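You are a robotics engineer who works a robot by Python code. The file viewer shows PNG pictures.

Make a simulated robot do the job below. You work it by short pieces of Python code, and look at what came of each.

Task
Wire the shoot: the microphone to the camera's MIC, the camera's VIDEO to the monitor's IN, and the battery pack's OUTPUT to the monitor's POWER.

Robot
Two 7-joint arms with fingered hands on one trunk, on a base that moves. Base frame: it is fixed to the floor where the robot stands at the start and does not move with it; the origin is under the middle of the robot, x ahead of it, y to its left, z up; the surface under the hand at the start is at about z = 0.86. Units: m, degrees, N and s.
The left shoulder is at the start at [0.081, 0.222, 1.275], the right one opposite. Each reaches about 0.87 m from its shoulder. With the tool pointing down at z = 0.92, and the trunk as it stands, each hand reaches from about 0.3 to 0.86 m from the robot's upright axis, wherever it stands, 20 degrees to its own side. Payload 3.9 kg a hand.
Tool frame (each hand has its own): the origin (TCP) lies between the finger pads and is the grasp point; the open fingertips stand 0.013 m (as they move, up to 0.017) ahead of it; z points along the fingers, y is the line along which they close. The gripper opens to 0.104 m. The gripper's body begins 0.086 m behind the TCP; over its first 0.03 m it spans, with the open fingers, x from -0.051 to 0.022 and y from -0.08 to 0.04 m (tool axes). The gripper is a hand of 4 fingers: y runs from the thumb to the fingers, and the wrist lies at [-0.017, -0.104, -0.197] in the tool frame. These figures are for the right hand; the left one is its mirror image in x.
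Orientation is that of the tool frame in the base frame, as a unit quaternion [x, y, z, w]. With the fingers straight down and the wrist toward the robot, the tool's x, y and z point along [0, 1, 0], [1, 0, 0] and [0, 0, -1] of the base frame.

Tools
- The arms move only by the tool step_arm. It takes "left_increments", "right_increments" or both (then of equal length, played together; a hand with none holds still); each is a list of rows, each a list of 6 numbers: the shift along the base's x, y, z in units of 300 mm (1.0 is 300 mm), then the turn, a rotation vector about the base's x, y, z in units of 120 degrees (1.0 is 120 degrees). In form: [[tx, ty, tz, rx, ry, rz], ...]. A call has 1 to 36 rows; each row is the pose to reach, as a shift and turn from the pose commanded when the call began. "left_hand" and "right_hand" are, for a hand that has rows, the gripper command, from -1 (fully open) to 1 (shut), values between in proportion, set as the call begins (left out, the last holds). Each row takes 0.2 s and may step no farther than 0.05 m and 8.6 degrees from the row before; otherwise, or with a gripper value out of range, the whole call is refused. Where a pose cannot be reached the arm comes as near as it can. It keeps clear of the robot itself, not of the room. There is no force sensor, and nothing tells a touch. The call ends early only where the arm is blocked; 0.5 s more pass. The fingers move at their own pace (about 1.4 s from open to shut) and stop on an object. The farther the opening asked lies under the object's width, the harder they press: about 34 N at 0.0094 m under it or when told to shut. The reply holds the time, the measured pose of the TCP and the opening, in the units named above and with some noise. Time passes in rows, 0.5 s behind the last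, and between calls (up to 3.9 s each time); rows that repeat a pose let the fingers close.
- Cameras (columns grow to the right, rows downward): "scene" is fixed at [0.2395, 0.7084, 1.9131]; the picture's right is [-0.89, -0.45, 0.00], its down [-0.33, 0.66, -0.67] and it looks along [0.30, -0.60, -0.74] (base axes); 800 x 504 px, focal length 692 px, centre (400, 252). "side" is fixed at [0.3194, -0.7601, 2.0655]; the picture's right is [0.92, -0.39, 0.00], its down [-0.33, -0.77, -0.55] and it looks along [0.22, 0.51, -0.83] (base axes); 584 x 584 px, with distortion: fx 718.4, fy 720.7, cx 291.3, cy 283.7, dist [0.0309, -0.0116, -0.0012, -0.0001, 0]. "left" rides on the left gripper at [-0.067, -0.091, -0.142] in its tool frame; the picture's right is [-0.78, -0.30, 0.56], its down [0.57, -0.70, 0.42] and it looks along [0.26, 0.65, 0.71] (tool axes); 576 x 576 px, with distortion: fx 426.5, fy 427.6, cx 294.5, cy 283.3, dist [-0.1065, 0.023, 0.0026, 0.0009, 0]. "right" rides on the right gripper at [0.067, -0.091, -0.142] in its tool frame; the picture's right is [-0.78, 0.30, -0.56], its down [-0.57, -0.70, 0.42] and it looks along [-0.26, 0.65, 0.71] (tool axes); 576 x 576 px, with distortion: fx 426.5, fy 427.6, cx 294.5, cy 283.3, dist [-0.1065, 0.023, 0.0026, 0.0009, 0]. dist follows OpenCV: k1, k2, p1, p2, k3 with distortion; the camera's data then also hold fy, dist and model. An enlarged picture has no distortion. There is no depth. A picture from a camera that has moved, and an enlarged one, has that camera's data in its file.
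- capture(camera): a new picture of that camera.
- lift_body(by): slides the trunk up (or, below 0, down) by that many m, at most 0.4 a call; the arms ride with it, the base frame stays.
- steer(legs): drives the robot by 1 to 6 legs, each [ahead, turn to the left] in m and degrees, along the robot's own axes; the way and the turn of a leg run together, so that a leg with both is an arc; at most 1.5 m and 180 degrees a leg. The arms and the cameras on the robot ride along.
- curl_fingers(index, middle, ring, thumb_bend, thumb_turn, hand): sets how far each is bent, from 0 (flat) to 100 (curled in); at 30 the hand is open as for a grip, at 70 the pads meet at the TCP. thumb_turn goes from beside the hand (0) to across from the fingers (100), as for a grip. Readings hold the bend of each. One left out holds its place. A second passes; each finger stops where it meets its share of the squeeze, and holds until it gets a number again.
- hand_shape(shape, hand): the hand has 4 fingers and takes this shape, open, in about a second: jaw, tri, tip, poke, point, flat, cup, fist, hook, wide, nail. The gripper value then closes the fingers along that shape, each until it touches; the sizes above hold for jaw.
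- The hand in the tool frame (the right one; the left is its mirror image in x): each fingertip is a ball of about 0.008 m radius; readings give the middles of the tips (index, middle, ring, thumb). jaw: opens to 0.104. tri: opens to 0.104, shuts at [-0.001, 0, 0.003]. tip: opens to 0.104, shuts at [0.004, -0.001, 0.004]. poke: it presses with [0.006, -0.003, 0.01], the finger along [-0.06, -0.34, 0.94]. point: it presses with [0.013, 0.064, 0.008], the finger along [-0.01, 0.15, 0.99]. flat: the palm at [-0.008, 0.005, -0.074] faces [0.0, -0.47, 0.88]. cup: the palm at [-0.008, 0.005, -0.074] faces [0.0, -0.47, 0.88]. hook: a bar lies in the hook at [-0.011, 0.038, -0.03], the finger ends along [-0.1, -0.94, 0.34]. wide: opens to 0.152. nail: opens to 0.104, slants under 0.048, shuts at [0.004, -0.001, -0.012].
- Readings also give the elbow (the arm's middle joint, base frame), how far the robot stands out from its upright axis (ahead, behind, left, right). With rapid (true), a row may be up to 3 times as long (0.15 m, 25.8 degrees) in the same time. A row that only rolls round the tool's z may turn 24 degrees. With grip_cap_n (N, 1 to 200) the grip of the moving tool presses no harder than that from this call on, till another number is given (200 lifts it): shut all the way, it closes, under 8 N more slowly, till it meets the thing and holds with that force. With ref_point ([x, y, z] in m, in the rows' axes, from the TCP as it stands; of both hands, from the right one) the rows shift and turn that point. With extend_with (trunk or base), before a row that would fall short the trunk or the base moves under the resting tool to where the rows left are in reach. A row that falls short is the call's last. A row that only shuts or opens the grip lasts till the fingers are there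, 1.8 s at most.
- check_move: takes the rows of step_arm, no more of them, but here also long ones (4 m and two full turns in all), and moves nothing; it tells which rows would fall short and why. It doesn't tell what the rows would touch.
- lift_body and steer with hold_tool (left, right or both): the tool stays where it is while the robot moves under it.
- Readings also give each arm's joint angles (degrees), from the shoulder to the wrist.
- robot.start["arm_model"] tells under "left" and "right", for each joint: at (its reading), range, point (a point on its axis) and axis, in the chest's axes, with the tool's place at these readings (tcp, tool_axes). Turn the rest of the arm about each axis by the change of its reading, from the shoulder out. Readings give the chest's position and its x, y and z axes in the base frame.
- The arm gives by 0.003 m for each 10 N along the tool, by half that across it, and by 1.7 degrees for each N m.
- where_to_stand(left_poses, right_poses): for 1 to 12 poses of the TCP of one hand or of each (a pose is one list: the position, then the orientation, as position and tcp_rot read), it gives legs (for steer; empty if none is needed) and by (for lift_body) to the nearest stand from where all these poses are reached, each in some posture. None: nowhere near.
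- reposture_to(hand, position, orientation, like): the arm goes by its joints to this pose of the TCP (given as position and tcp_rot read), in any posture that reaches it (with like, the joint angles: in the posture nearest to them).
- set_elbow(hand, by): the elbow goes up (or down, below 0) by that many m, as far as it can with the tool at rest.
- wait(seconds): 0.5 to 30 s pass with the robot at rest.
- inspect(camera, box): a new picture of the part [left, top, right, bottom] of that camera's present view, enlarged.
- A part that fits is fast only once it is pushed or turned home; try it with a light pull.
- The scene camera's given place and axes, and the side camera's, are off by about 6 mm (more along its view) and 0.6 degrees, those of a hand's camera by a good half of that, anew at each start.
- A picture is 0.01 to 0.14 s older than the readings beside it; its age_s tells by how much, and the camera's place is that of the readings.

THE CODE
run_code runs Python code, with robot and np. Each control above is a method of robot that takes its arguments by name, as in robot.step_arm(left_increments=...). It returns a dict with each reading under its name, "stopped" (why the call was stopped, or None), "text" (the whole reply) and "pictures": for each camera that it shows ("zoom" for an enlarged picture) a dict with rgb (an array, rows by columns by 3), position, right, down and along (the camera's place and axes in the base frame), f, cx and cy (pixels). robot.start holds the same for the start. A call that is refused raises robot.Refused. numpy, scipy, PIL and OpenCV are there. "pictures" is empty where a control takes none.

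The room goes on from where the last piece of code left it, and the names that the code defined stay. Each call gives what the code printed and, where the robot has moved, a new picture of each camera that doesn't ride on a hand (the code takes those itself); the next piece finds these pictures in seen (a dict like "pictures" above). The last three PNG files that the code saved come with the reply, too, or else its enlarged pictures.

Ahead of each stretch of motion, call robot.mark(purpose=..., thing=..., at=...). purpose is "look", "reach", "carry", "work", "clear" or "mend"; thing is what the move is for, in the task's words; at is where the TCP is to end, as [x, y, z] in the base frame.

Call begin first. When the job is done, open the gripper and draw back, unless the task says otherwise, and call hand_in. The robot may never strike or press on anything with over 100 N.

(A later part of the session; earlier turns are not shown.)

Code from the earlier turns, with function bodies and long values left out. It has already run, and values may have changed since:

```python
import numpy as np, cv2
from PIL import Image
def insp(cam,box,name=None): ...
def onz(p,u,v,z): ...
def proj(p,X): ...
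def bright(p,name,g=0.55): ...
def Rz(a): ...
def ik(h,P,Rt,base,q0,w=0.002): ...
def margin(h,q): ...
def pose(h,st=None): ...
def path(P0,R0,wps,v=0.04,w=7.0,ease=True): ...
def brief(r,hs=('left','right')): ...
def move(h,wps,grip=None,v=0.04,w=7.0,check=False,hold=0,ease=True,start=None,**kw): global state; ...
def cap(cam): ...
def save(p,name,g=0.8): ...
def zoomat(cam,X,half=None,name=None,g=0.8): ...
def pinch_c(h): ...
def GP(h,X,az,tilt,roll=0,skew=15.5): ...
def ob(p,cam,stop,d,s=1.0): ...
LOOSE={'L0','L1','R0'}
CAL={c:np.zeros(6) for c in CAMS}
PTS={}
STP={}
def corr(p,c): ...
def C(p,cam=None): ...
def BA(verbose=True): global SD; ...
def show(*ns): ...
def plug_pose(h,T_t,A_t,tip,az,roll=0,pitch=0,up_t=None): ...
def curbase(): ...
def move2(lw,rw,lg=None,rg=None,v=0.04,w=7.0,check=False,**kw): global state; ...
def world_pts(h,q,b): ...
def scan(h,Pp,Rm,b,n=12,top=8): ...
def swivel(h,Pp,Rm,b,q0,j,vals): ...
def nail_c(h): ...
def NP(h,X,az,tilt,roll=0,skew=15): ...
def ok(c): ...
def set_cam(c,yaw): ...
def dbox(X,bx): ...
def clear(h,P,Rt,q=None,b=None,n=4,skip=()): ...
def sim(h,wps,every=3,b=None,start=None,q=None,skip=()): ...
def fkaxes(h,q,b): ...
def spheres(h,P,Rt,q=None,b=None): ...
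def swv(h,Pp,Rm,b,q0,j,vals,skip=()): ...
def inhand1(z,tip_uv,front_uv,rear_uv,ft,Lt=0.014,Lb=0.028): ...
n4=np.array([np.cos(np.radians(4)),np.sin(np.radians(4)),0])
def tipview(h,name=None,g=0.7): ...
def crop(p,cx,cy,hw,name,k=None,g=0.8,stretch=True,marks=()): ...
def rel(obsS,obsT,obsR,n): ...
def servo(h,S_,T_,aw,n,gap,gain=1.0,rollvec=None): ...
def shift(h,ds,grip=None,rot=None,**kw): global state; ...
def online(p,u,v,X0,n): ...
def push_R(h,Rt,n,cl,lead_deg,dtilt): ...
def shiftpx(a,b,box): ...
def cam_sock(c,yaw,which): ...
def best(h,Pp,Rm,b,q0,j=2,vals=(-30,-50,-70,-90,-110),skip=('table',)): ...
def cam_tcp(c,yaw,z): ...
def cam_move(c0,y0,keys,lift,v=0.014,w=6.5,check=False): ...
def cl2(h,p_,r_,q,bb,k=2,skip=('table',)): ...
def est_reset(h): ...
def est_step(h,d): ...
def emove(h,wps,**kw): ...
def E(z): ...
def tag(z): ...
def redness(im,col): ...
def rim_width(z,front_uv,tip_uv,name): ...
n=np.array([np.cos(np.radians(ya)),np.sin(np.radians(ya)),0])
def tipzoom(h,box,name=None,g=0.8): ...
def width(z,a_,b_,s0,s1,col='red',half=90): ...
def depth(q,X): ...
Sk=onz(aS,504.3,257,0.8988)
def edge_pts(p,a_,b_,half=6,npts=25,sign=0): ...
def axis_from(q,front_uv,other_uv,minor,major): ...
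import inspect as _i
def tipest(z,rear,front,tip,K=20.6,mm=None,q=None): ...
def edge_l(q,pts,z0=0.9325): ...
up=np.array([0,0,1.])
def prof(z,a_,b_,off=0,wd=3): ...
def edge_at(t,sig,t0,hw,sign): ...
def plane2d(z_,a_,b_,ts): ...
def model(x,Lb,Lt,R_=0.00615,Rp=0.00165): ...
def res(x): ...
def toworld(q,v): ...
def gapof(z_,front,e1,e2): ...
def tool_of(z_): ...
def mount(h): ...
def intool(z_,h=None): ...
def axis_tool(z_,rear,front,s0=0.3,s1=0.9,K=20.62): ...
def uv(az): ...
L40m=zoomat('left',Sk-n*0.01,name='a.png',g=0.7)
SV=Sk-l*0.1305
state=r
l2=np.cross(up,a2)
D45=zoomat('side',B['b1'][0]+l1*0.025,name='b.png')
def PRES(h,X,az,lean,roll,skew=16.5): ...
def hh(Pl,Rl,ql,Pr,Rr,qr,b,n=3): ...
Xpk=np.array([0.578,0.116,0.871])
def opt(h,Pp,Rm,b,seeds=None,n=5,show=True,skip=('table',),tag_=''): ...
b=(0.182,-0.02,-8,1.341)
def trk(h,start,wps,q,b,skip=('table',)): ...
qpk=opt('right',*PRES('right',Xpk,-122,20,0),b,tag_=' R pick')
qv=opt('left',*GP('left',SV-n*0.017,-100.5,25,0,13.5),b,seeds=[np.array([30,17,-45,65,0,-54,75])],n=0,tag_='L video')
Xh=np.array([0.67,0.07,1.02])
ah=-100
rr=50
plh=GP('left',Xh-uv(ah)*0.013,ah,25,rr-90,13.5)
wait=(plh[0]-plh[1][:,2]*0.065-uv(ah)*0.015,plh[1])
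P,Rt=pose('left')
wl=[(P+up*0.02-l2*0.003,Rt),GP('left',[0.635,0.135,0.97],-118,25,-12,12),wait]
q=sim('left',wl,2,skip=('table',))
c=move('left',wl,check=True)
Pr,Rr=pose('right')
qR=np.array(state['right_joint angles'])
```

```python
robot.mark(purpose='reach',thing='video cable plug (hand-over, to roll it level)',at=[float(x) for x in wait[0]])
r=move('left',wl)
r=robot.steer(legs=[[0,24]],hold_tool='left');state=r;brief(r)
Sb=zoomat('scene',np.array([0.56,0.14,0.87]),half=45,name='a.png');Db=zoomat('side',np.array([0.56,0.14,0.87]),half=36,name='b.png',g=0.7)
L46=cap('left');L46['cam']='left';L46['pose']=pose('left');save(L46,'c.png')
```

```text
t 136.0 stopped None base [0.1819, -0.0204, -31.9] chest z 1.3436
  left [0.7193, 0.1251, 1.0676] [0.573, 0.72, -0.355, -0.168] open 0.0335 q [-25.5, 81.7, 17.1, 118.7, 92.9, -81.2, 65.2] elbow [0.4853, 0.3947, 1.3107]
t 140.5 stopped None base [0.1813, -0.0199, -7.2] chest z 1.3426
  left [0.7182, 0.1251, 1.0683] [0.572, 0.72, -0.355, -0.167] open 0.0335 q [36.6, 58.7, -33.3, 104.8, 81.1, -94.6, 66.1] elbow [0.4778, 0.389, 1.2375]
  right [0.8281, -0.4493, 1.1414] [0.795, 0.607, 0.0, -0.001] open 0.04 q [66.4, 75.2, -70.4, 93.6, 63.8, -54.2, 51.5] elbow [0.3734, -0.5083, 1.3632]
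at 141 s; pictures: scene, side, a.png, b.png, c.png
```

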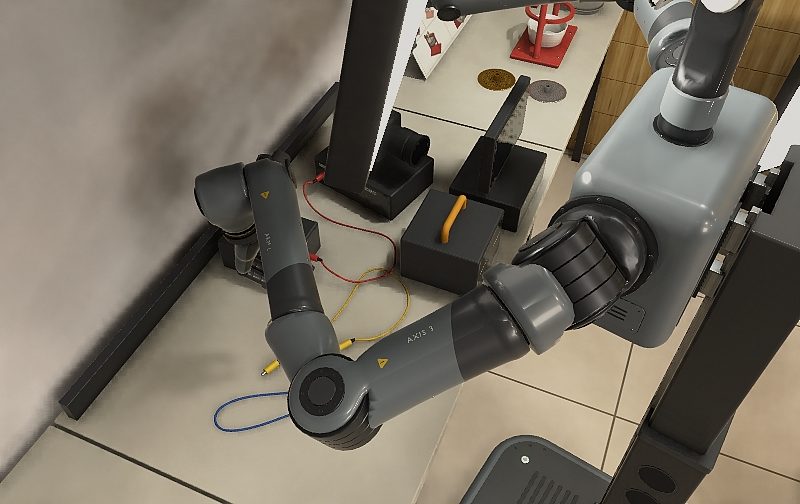

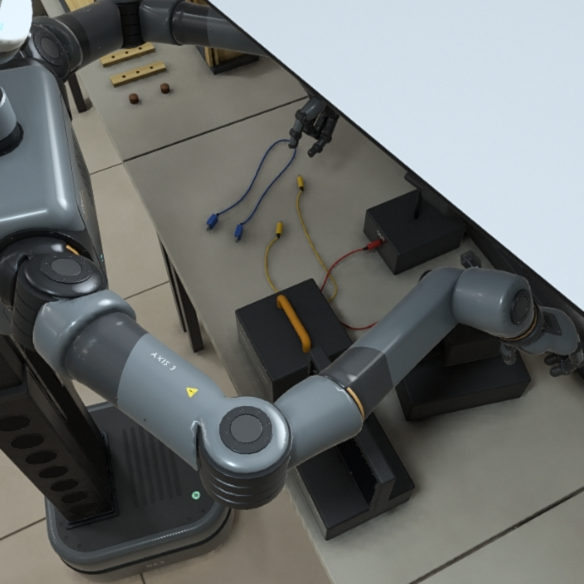

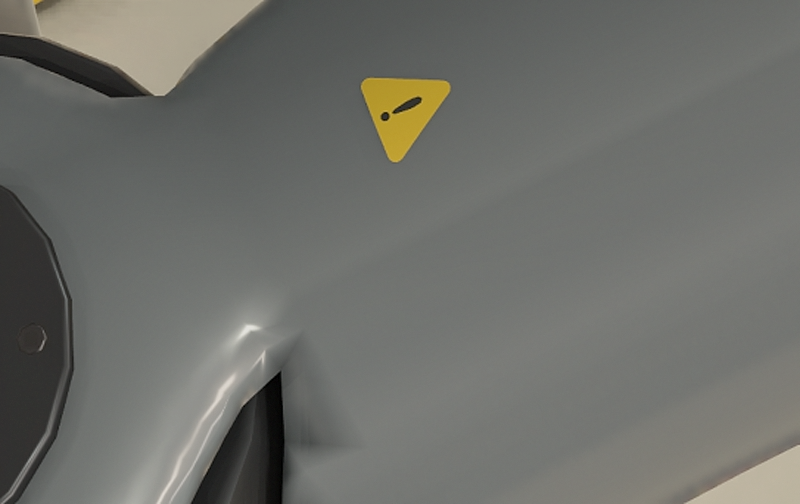

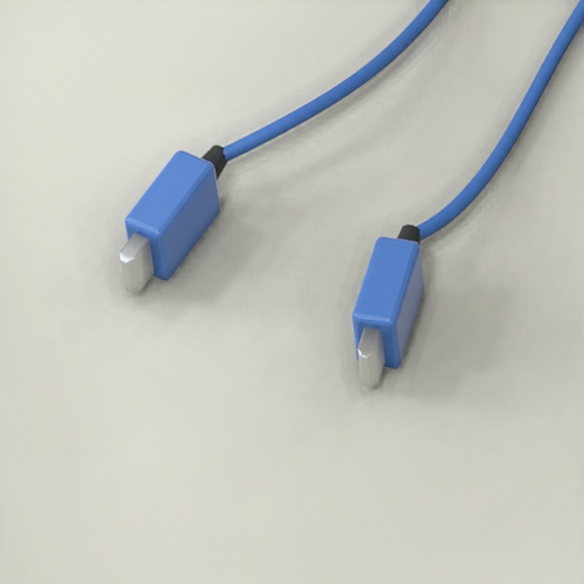

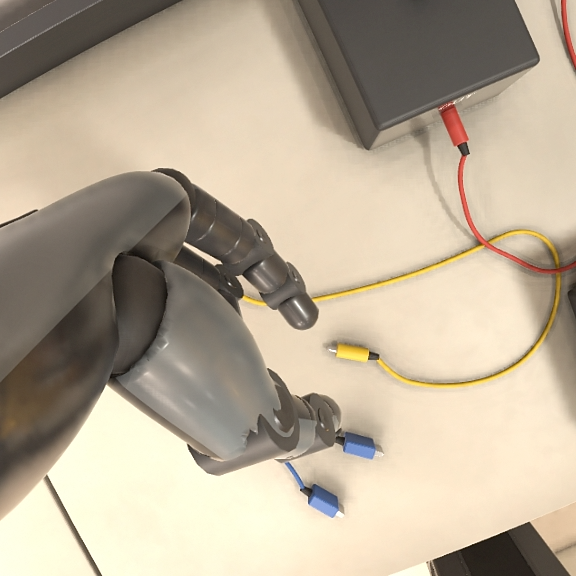

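```python
q=C(Db);X=np.array([onz(q,*u,0.8794) for u in[(419,239),(393,325),(352,317),(378,236)]]);cb=X.mean(0);ax=(X[1]+X[2]-X[0]-X[3])/2;azb=np.degrees(np.arctan2(ax[1],ax[0]));print(cb,azb,np.linalg.norm(ax))
X=np.array([onz(q,*u,0.8794) for u in[(215,164),(158,238),(125,222),(180,150)]]);print('b2',X.mean(0))
L46b=zoomat('left',cb,name='a.png');print(proj(C(L46b),cb))
ab=uv(azb);lb=np.cross(up,ab);Xk=cb+ab*0.0077;Xk[2]=0.8705
pk=PRES('right',Xk,azb,20,0);hv=(pk[0]-pk[1][:,2]*0.035,pk[1])
Pr,Rr=pose('right')
wr=[PRES('right',[0.70,-0.24,1.17],-108,5,0),PRES('right',[0.60,-0.02,1.07],-116,15,0),(pk[0]-pk[1][:,2]*0.085,pk[1]),hv]
q=sim('right',wr,2,skip=('table',));c=move('right',wr+[pk],check=True)
Pl,Rl=pose('left');qL=np.array(state['left_joint angles']);qq=np.array(state['right_joint angles']);b=curbase()
for p_,r_ in path(Pr,Rr,wr)[::2]:
    qq,e=ik('right',p_,r_,b,qq);print(hh(Pl,Rl,qL,p_,r_,qq,b,1),end=' ')
```

```text
[0.5767 0.1263 0.8794] -124.74313916316642 0.027627980983715102
b2 [0.535  0.1746 0.8794]
[295.9318 288.8544]
0 [ 66  76 -70  98  62 -56  56] 0.0 elb [ 0.37 -0.51  1.37] [(0.12, 'idxpip', 'camh'), (0.126, 'thumb', 'camh'), (0.128, 'idxpip', 'camb')]
2 [ 67  80 -69 113  57 -66  74] 0.0 elb [ 0.36 -0.51  1.38] [(0.106, 'idxpip', 'camh'), (0.117, 'thumb', 'camh'), (0.126, 'ringpip', 'camh')]
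4 [ 68  79 -68 125  54 -77  91] 0.0 elb [ 0.36 -0.51  1.38] [(0.104, 'idxpip', 'camh'), (0.109, 'ringpip', 'camh'), (0.135, 'ringpip', 'camb')]
6 [ 70  72 -69 133  53 -89 107] 0.0 elb [ 0.39 -0.5   1.37] [(0.127, 'idxpip', 'camh'), (0.131, 'ringpip', 'camh'), (0.146, 'idxpip', 'camb')]
8 [ 70  62 -72 138  50 -97 122] 0.0 elb [ 0.43 -0.47  1.35] [(0.131, 'ringpip', 'scr'), (0.148, 'ringpip', 'lens'), (0.154, 'ringk', 'scr')]
10 [  70   50  -78  137   44 -103  135] 0.0 elb [ 0.47 -0.43  1.31] [(0.133, 'ringpip', 'bath'), (0.152, 'ringpip', 'scr'), (0.153, 'elbow', 'scr')]
12 [  68   36  -84  133   38 -107  146] 0.0 elb [ 0.49 -0.37  1.28] [(0.091, 'ringpip', 'bath'), (0.109, 'elbow', 'scr'), (0.123, 'ringpip', 'bat')]
14 [  66   22  -91  124   34 -109  157] 0.0 elb [ 0.5  -0.31  1.24] [(0.07, 'elbow', 'scr'), (0.098, 'ringpip', 'bath'), (0.105, 'ringpip', 'bat')]
16 [  63    9  -97  111   30 -108  165] 0.0 elb [ 0.49 -0.25  1.21] [(0.051, 'elbow', 'scr'), (0.123, 'ringpip', 'bat'), (0.125, 'fore0.25', 'scr')]
18 [  60    2 -102   97   27 -101  168] 0.0 elb [ 0.48 -0.22  1.19] [(0.06, 'elbow', 'scr'), (0.129, 'ringk', 'bat'), (0.13, 'elbow', 'bath')]
19 [  59    1 -103   94   27  -99  168] 0.0 elb [ 0.47 -0.22  1.18] [(0.063, 'elbow', 'scr'), (0.129, 'elbow', 'bath'), (0.131, 'fore0.50', 'bat')]
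21 rows: every row is in reach
right fingertips at the last pose, as now bent (base frame): [[0.593, 0.102, 0.869], [0.578, 0.09, 0.862], [0.561, 0.077, 0.859], [0.55, 0.139, 0.872]]
[(0.409, 'hcam', 'hcam')] [(0.35, 'hcam', 'hcam')] [(0.292, 'hcam', 'hcam')] [(0.239, 'j6', 'hcam')] [(0.188, 'j6', 'hcam')] [(0.148, 'j6', 'hcam')] [(0.131, 'j6', 'hcam')] [(0.119, 'fore0.70', 'hcam')] [(0.126, 'fore0.50', 'hcam')] [(0.155, 'fore0.50', 'hcam')]
at 141 s; pictures: scene, side, a.png
```

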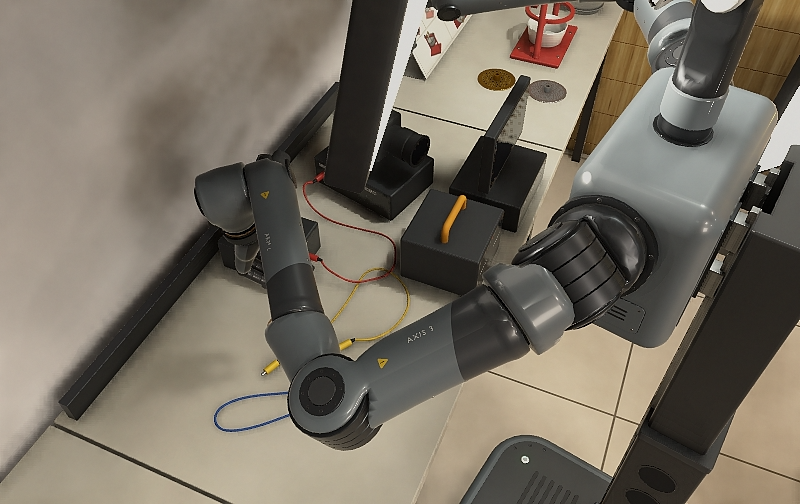

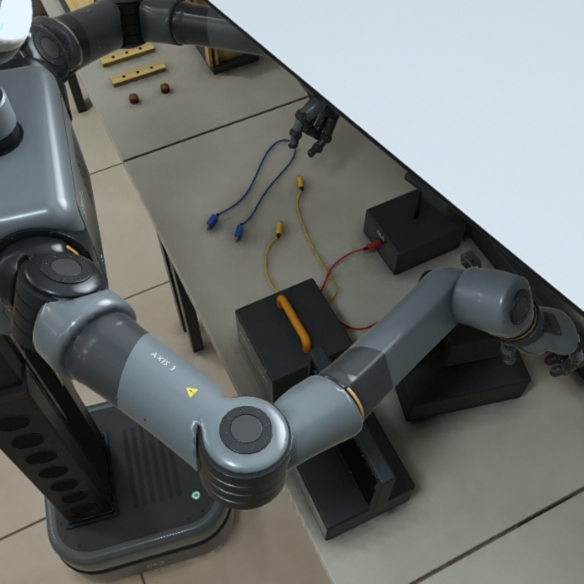

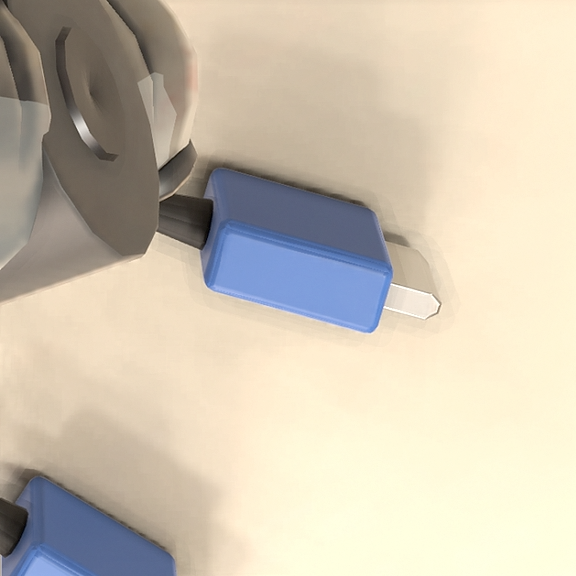

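```python
robot.mark(purpose='reach',thing='video cable plug',at=[float(x) for x in pk[0]])
r=move('right',wr[:2])
r=robot.hand_shape(shape='tip',hand='right');state=r
R10=cap('right');R10['cam']='right';R10['pose']=pose('right');save(R10,'a.png')
q=sim('right',wr[2:]+[pk],2,skip=('table',));c=move('right',wr[2:]+[pk],check=True)
```

```text
t 143.9 stopped None base [0.1813, -0.0199, -7.2] chest z 1.3426
  right [0.5983, -0.0228, 1.0713] [0.908, 0.398, 0.099, -0.081] open 0.04 q [68.0, 33.0, -85.9, 131.5, 37.0, -107.5, 148.8] elbow [0.4923, -0.3591, 1.2697]
0 [  68   29  -87  129   36 -109  151] 0.0 elb [ 0.5  -0.34  1.26] [(0.089, 'ringpip', 'bath'), (0.09, 'elbow', 'scr'), (0.112, 'ringpip', 'bat')]
2 [  65   16  -93  120   33 -110  161] 0.0 elb [ 0.5  -0.28  1.23] [(0.057, 'elbow', 'scr'), (0.112, 'ringpip', 'bat'), (0.116, 'fore0.25', 'scr')]
4 [  61    5  -99  105   28 -105  168] 0.0 elb [ 0.48 -0.23  1.19] [(0.054, 'elbow', 'scr'), (0.126, 'ringk', 'bat'), (0.135, 'elbow', 'bath')]
6 [  59   -1 -105   89   27  -95  168] 0.0 elb [ 0.47 -0.21  1.18] [(0.069, 'elbow', 'scr'), (0.122, 'fore0.50', 'bat'), (0.127, 'elbow', 'bath')]
7 [  58   -3 -106   86   27  -93  168] 0.0 elb [ 0.47 -0.2   1.18] [(0.075, 'elbow', 'scr'), (0.117, 'fore0.50', 'bat'), (0.126, 'elbow', 'bath')]
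8 rows: every row is in reach
right fingertips at the last pose, as now bent (base frame): [[0.614, 0.079, 0.869], [0.548, 0.099, 0.911], [0.529, 0.09, 0.912], [0.529, 0.161, 0.878]]
at 145 s; pictures: scene, side, a.png
```

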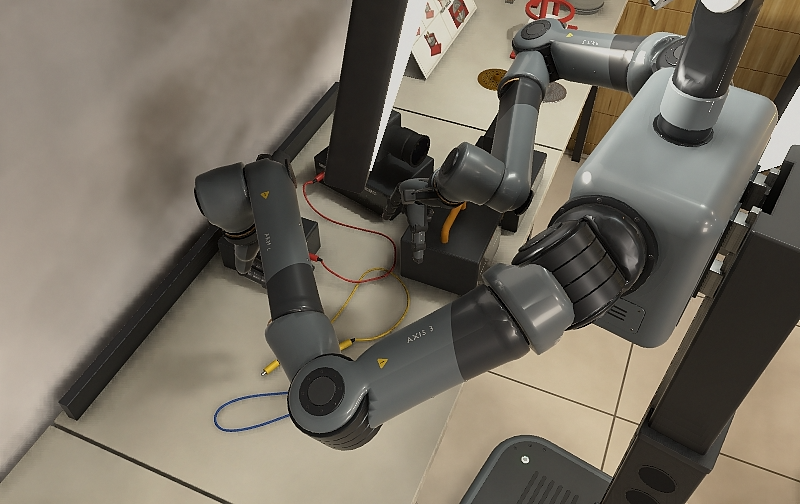

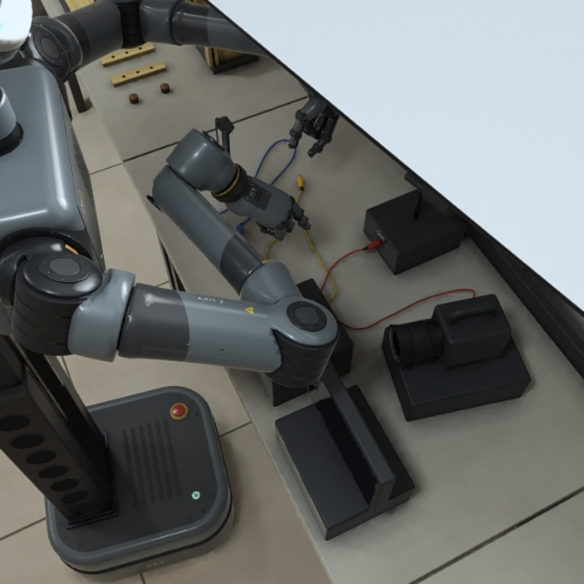

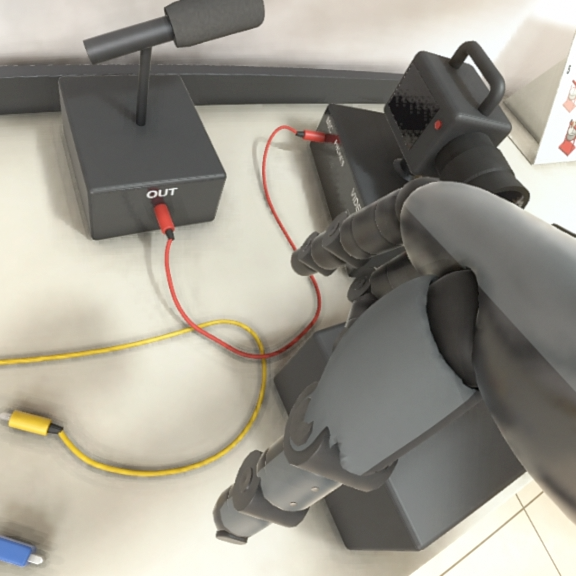

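```python
prh=PRES('right',Xh,ah,20,rr)
c=move('right',wr[2:]+[pk,PRES('right',Xk+[0.01,-0.01,0.06],azb+5,20,10),prh],check=True)
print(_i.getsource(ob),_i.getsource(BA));print(CAL, PTS.keys())
S1=np.array([0.8230,-0.0322,0.9003])
Ra=zoomat('right',S1-n4*0.02);Rb=zoomat('right',Sk-n*0.02);Rc_=zoomat('right',np.array([0.66,0.105,0.8665]));Rd=zoomat('right',cb+ab*0.015)
Image.fromarray(np.vstack([np.hstack([Ra['rgb'],Rb['rgb']]),np.hstack([Rc_['rgb'],Rd['rgb']])])).save('a.png')
La=zoomat('left',S1-n4*0.02);Lc_=zoomat('left',np.array([0.66,0.105,0.8665]));Da=zoomat('side',S1-n4*0.02);Sa=zoomat('scene',Sk-n*0.02,half=42)
Image.fromarray(np.vstack([np.hstack([La['rgb'],Lc_['rgb']]),np.hstack([Da['rgb'][:576,:576],np.pad(Sa['rgb'][:,112:688],((0,72),(0,0),(0,0)))])])).save('b.png')
```

```text
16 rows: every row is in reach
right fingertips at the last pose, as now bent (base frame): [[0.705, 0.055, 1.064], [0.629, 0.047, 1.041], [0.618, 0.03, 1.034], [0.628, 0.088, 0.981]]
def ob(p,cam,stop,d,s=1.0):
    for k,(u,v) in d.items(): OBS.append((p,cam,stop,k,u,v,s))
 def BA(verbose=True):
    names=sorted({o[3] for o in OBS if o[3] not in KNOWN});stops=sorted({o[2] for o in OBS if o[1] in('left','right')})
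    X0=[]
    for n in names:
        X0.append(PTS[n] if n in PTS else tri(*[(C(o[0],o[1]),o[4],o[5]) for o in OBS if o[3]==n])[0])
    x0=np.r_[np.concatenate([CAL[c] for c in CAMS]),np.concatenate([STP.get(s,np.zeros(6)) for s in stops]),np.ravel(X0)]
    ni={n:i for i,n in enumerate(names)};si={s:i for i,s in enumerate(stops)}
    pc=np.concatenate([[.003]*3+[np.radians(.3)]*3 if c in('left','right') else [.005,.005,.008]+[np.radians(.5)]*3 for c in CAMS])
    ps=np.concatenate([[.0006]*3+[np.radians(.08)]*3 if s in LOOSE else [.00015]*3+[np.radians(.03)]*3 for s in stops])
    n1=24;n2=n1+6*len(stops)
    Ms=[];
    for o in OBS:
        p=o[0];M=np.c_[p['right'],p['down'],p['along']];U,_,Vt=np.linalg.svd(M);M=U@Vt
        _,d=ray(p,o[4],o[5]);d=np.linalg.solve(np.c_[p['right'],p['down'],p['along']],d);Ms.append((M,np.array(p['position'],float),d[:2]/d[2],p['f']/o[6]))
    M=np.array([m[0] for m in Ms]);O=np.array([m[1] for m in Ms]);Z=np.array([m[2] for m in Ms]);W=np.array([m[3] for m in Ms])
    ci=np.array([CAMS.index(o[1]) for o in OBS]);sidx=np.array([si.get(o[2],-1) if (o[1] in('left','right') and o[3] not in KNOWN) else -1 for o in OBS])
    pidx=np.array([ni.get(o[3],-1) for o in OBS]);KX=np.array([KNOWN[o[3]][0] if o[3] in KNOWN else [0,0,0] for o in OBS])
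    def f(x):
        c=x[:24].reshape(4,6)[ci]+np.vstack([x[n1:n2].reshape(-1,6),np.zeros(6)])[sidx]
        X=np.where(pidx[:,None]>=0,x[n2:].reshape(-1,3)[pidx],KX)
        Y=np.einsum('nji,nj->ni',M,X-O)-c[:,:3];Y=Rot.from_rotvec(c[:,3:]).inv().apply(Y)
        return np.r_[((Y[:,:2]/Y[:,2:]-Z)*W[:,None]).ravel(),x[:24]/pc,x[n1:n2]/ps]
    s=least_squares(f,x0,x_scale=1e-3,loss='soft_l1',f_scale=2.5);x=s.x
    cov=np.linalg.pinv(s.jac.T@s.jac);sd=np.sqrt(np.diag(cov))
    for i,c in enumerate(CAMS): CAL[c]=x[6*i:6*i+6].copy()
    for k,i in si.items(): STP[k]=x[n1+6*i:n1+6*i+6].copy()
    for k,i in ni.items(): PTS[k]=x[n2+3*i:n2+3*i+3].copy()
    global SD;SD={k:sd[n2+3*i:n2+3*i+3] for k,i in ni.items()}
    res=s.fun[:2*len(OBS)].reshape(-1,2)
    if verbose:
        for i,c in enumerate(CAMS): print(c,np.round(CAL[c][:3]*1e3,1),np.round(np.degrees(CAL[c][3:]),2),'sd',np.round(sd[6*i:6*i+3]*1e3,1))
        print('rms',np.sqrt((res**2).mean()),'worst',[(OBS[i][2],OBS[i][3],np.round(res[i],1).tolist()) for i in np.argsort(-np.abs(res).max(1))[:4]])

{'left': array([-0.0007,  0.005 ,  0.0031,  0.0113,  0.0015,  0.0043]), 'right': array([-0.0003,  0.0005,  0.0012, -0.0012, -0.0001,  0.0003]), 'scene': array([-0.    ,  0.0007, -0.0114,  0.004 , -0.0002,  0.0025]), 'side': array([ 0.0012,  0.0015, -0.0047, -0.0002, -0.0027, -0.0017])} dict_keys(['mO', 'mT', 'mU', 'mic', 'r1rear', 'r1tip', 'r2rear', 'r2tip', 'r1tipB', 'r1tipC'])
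at 145 s; pictures: scene, side, a.png, b.png
```

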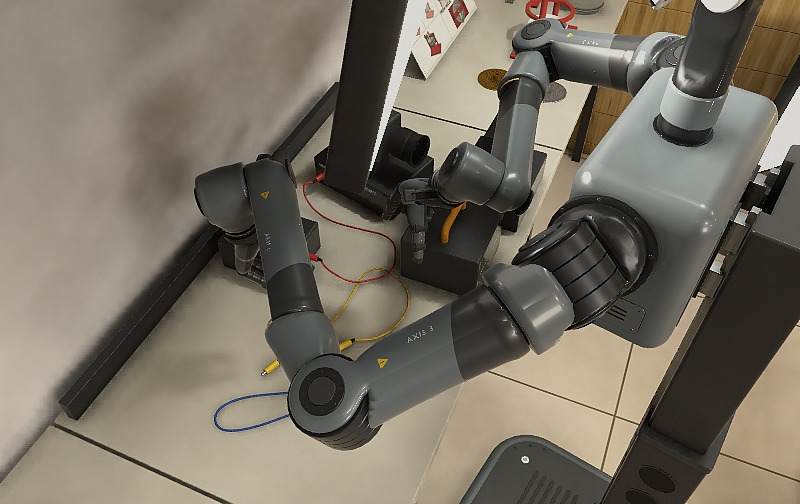

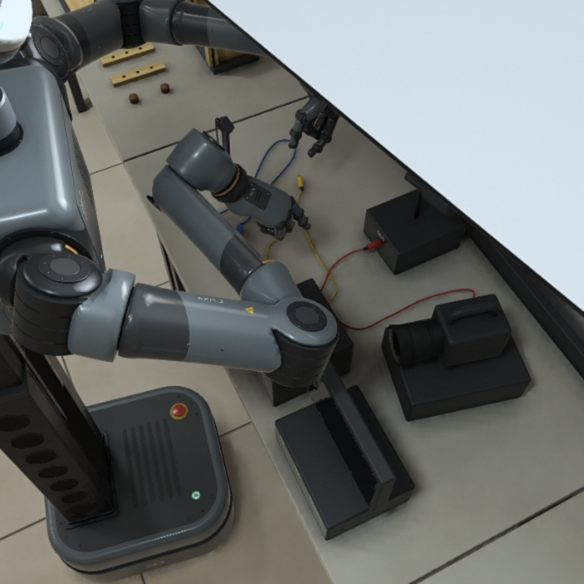

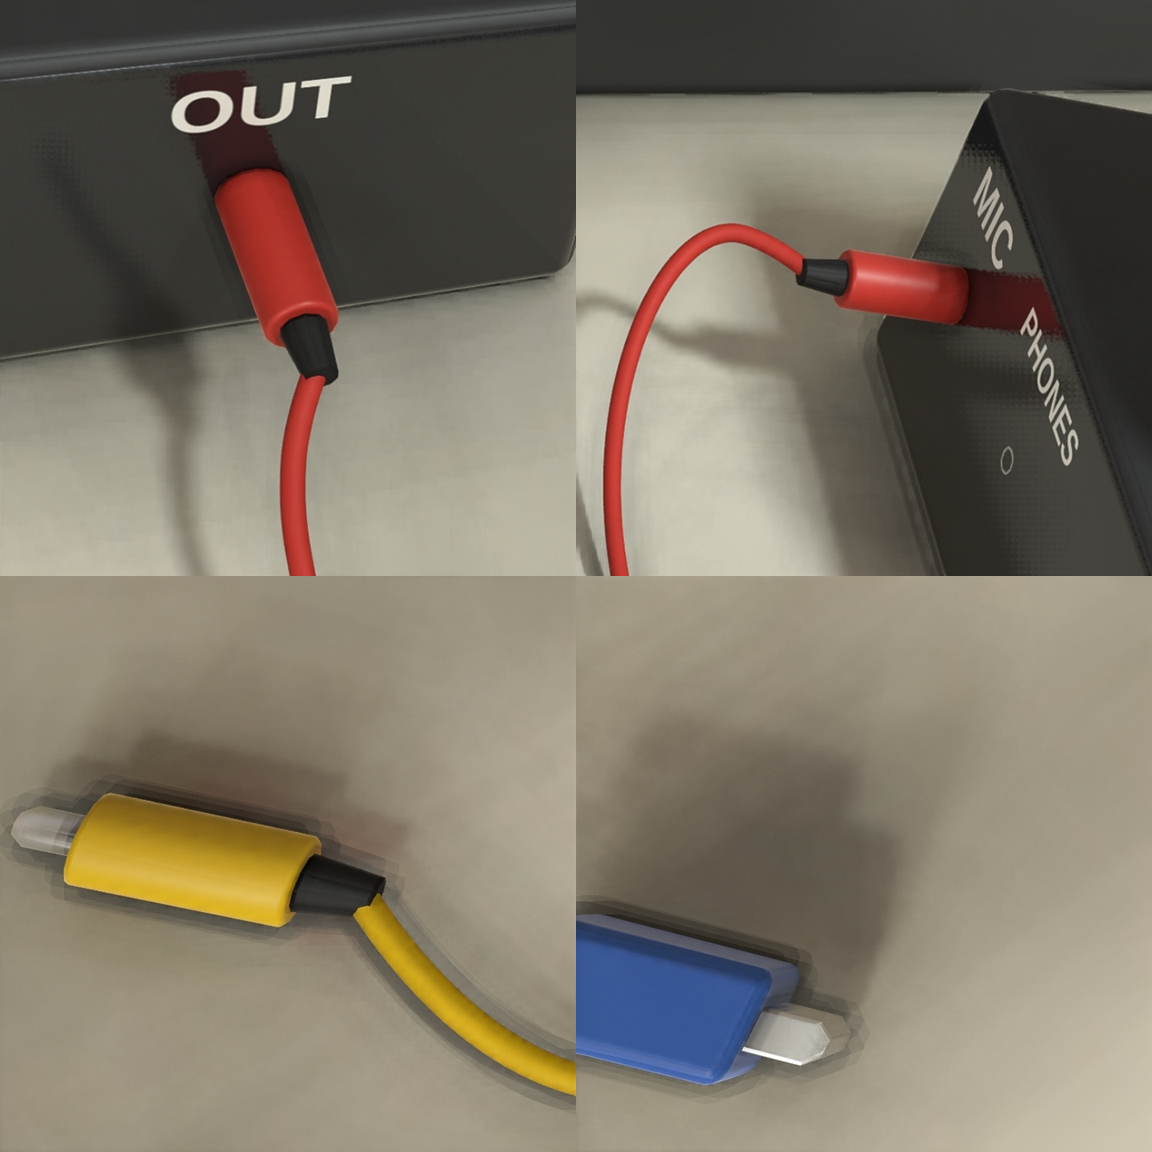

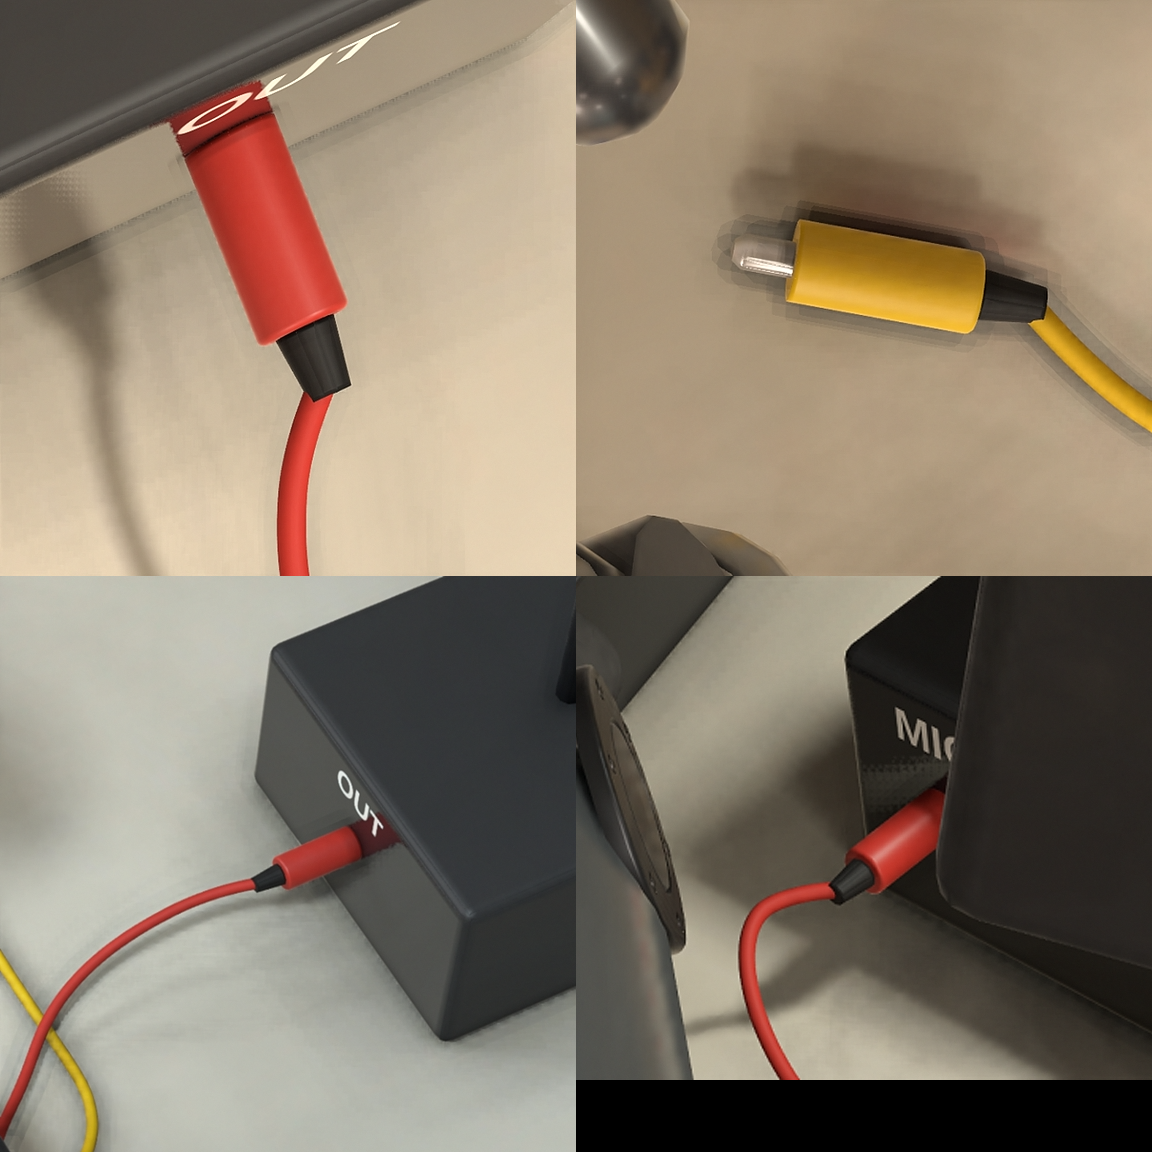

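```python
CAL_old={k:v.copy() for k,v in CAL.items()};print(LOOSE)
LOOSE=set(LOOSE)|{'R10','L46','L40'}
ob(Ra,'right','R10',{'r1n':(320,375),'Ttr':(352,76)},2);ob(Rb,'right','R10',{'r2n':(225,272),'ph':(431,460),'Mtl':(415,168)},2)
ob(Rc_,'right','R10',{'y2t':(12,253),'y2n':(371,320)},2.5);ob(Rd,'right','R10',{'b1t':(253,465)},3)
ob(La,'left','L46',{'r1n':(333,394),'Ttr':(400,22)},2);ob(Lc_,'left','L46',{'y2t':(157,252),'y2n':(470,304)},2.5);ob(L46b,'left','L46',{'b1t':(440,305)},3)
ob(L40m,'left','L40',{'r2n':(97,317),'ph':(513.5,517),'Mtl':(349,21)},2)
ob(Da,'side','D',{'r1n':(254,308),'Ttr':(385,250)},1.5);ob(Db,'side','D',{'b1t':(365,356)},2);ob(D45,'side','D',{'y2n':(540,347)},2)
ob(Sa,'scene','S',{'r2n':(372,320),'Mtl':(431,132)},1.5)
BA();show('r1n','r2n','y2t','y2n','b1t','ph');print({k:np.round(np.r_[v[:3]*1e3,np.degrees(v[3:])],2).tolist() for k,v in STP.items() if k in('R10','L46','L40')})
print(S1-n4*0.0375,Sk-n*0.0375,cb+ab*0.0232)
```

```text
{'L1', 'L0', 'R0'}
left [-0.7  4.9  3. ] [0.61 0.07 0.27] sd [0.4 0.4 0.5]
right [-0.8  0.4  1.3] [-0.07  0.09 -0.03] sd [1.5 1.6 1. ]
scene [  1.3   5.  -11.3] [ 0.41 -0.07  0.15] sd [4.2 3.8 2.5]
side [-0.7  1.2 -3.9] [-0.02 -0.08 -0.1 ] sd [4.2 4.3 2.4]
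rms 0.6071731194024246 worst [('D', 'r1tipB', [-3.1, -0.7]), ('L3', 'tipL3', [-1.3, -2.9]), ('L11', 'mic', [1.1, 1.7]), ('D', 'r2tip', [-1.5, 0.4])]
r1n [ 0.7853 -0.0344  0.8998] sd mm [0.5 0.5 0.9]
r2n [ 0.9228 -0.2237  0.901 ] sd mm [1.4 1.1 1.5]
y2t [0.6706 0.1234 0.8646] sd mm [0.5 0.7 1.5]
y2n [0.6476 0.0824 0.8655] sd mm [0.4 0.7 1.3]
b1t [0.5642 0.1072 0.8757] sd mm [0.5 0.8 1.3]
ph [ 0.8673 -0.2515  0.9002] sd mm [1.8 1.6 2.3]
{'L40': [-0.12, 0.55, 0.15, -0.06, -0.01, -0.0], 'L46': [-0.4, 0.24, -0.51, -0.03, -0.04, 0.01], 'R10': [0.06, 0.03, 0.06, -0.01, 0.02, -0.0]}
[ 0.7856 -0.0348  0.9003] [ 0.9251 -0.2226  0.8988] [0.5634 0.1072 0.8794]
at 145 s; pictures: none, as the robot has not moved
```

```python
cb=PTS['b1t']-ab*0.0230;cb[2]=0.8794;Xk=cb+ab*0.0075;Xk[2]=0.871;pk=PRES('right',Xk,azb,20,0)
wr2=[(pk[0]-pk[1][:,2]*0.09+[0,-0.01,0.005],pk[1]),(pk[0]-pk[1][:,2]*0.035,pk[1]),pk]
c=move('right',wr2,check=True,v=0.035);assert ok(c)
r=move('right',wr2,v=0.035,grip=0.45,grip_cap_n=12);print(pk[0],r['right_fingertips'])
R11=tipview('right');R11=insp('right',[205,290,349,434]);R11['cam']='right';R11['pose']=pose('right');bright(R11,'a.png',0.7)
L47=zoomat('left',cb,name='b.png')
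P,Rt=pose('right');ft=np.array(r['right_fingertips']);Fb=np.c_[ab,lb,up];print([(np.round((P+Rt@ft[i]-cb)@Fb*1e3,1)) for i in(0,3)])
```

```text
9 rows: every row is in reach
right fingertips at the last pose, as now bent (base frame): [[0.614, 0.079, 0.869], [0.549, 0.099, 0.911], [0.53, 0.09, 0.912], [0.53, 0.161, 0.878]]
t 147.1 stopped None base [0.1813, -0.0199, -7.2] chest z 1.3412
  right [0.5683, 0.1153, 0.8735] [0.928, 0.328, 0.142, -0.103] open 0.0258 q [47.8, -2.1, -100.1, 84.9, 15.4, -96.4, 160.0] elbow [0.4381, -0.2085, 1.1343]
[0.5699 0.1164 0.873 ] [[0.0088, 0.0199, 0.0036], [-0.011, -0.0031, -0.0455], [-0.0299, -0.0068, -0.0544], [0.0003, -0.023, 0.0034]]
[array([10.1, 20.3, -8.3]), array([  6.5, -23.3,  -6.7])]
at 147 s; pictures: scene, side, a.png, b.png
```

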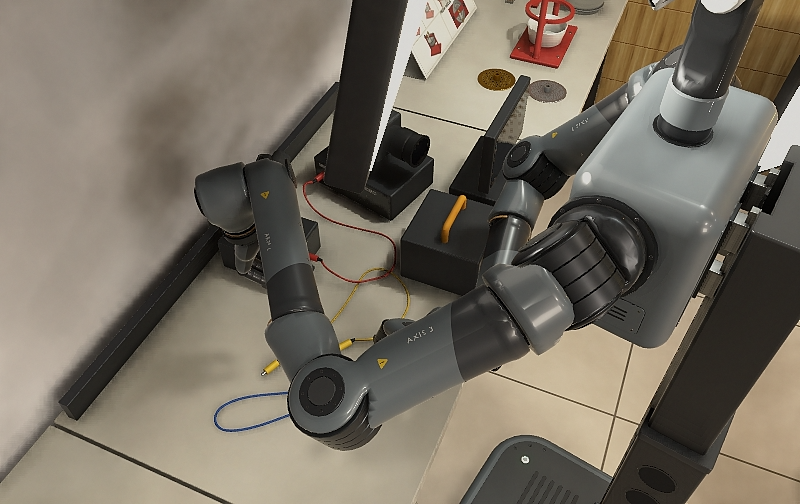

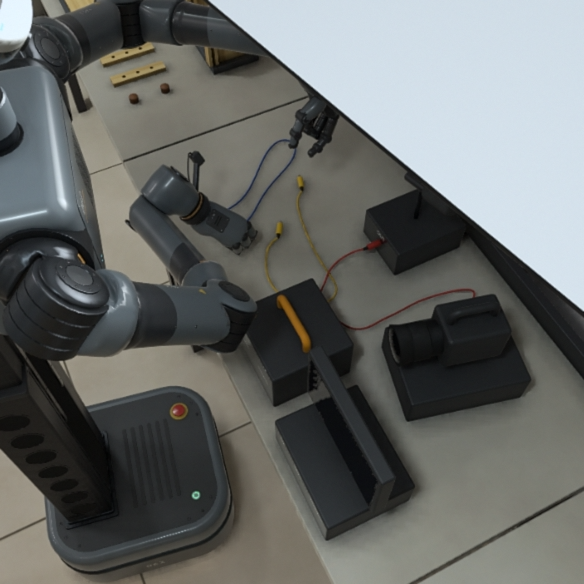

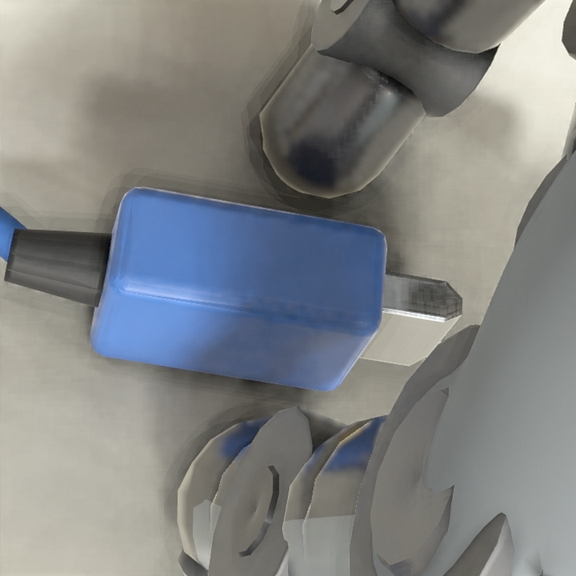

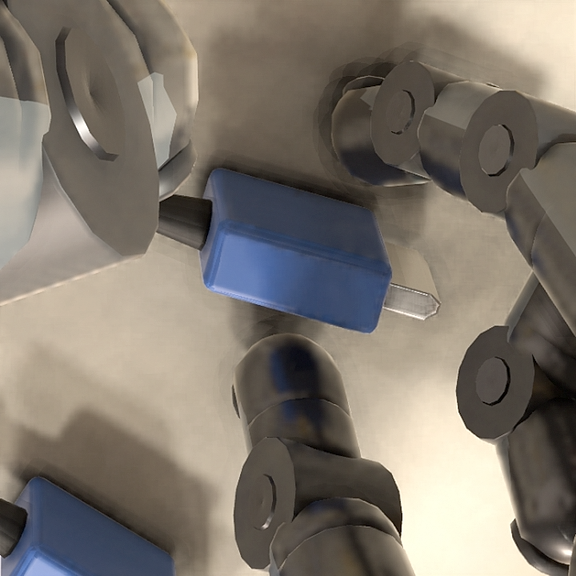

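```python
r=shift('right',[lb*0.001-ab*0.0005,lb*0.0013-ab*0.0005,lb*0.0013-ab*0.0005],grip=1,grip_cap_n=22)
R12=insp('right',[205,290,349,434]);R12['cam']='right';R12['pose']=pose('right');bright(R12,'a.png',0.7);print(r['right_opening'])
if 0.005<r['right_opening']<0.013:
    wq=[PRES('right',Xk+[0.008,-0.008,0.045],azb+4,20,6),prh]
    c=move('right',wq,check=True);assert ok(c)
    robot.mark(purpose='carry',thing='video cable plug, to the left hand',at=[float(x) for x in prh[0]])
    r=move('right',wq,v=0.03,w=6.5);print(prh[0],r['right_fingertips'])
    R13=insp('right',[205,290,349,434]);R13['cam']='right';R13['pose']=pose('right');bright(R13,'b.png',0.7)
    L48=cap('left');L48['cam']='left';L48['pose']=pose('left');save(L48,'c.png')
```

```text
t 148.2 stopped None base [0.1813, -0.0199, -7.2] chest z 1.3411
  right [0.5706, 0.1145, 0.8739] [0.928, 0.327, 0.144, -0.103] open 0.0044 q [47.9, -1.9, -100.1, 85.0, 15.4, -96.2, 160.0] elbow [0.4386, -0.213, 1.1404]
  tips [0.0077, 0.0087, 0.005] [-0.0004, -0.0131, 0.0032]
0.0044
at 148 s; pictures: scene, side, a.png
```

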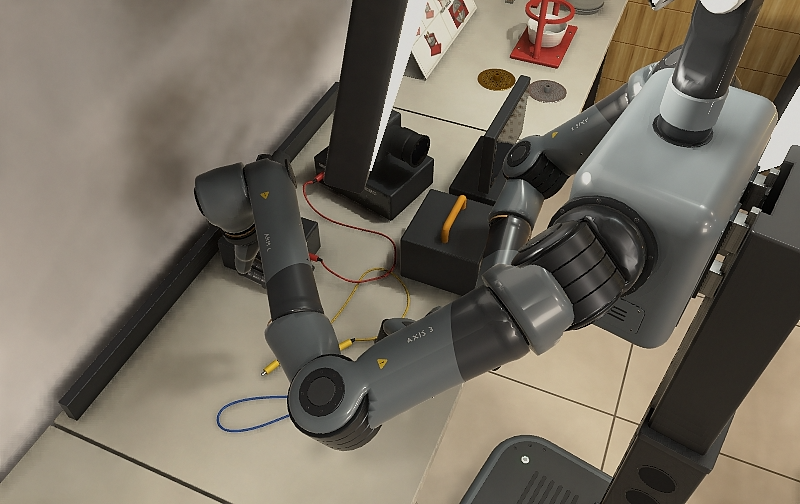

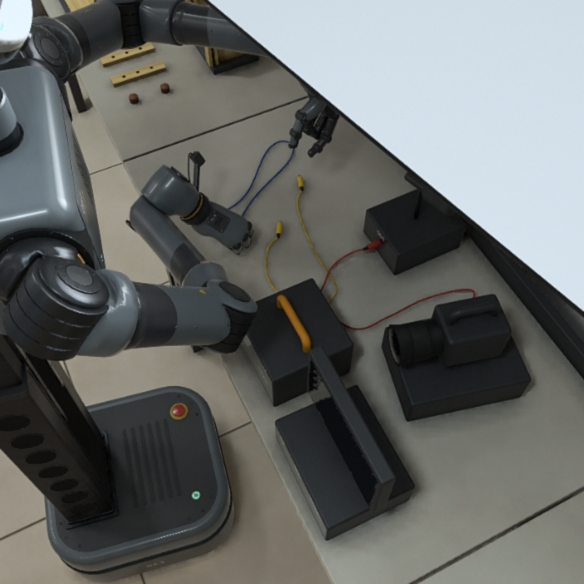

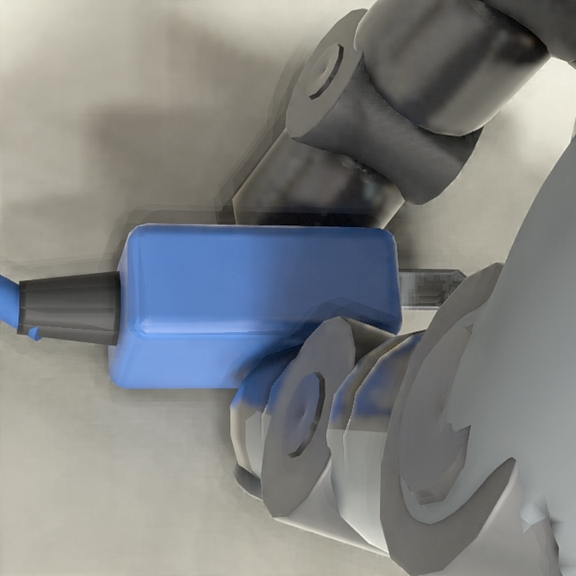

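```python
prh=PRES('right',Xh,ah,20,rr,skew=22)
wq=[PRES('right',Xk+[0.008,-0.008,0.045],azb+4,20,6,skew=18),prh]
c=move('right',wq,check=True);assert ok(c)
robot.mark(purpose='carry',thing='video cable plug, to the left hand',at=[float(x) for x in prh[0]])
r=move('right',wq,v=0.03,w=6.5);print(prh[0],r['right_fingertips'])
R13=insp('right',[205,290,349,434]);R13['cam']='right';R13['pose']=pose('right');bright(R13,'a.png',0.7)
L48=cap('left');L48['cam']='left';L48['pose']=pose('left');save(L48,'c.png');L48b=zoomat('left',Xh-uv(ah)*0.008,half=55,name='b.png')
```

```text
9 rows: every row is in reach
right fingertips at the last pose, as now bent (base frame): [[0.675, 0.07, 1.026], [0.624, 0.048, 1.043], [0.612, 0.032, 1.036], [0.66, 0.067, 1.01]]
t 151.1 stopped None base [0.1813, -0.0199, -7.2] chest z 1.3414
  right [0.665, 0.067, 1.0203] [0.744, 0.5, 0.42, 0.14] open 0.0037 q [52.0, 10.8, -103.4, 91.2, -31.4, -100.5, 143.6] elbow [0.4617, -0.2738, 1.1594]
[0.6671 0.0658 1.0206] [[0.0068, 0.0076, 0.0039], [-0.0113, -0.0024, -0.0572], [-0.0298, -0.0043, -0.066], [-0.0029, -0.0117, 0.0029]]
at 151 s; pictures: scene, side, a.png, c.png, b.png
```

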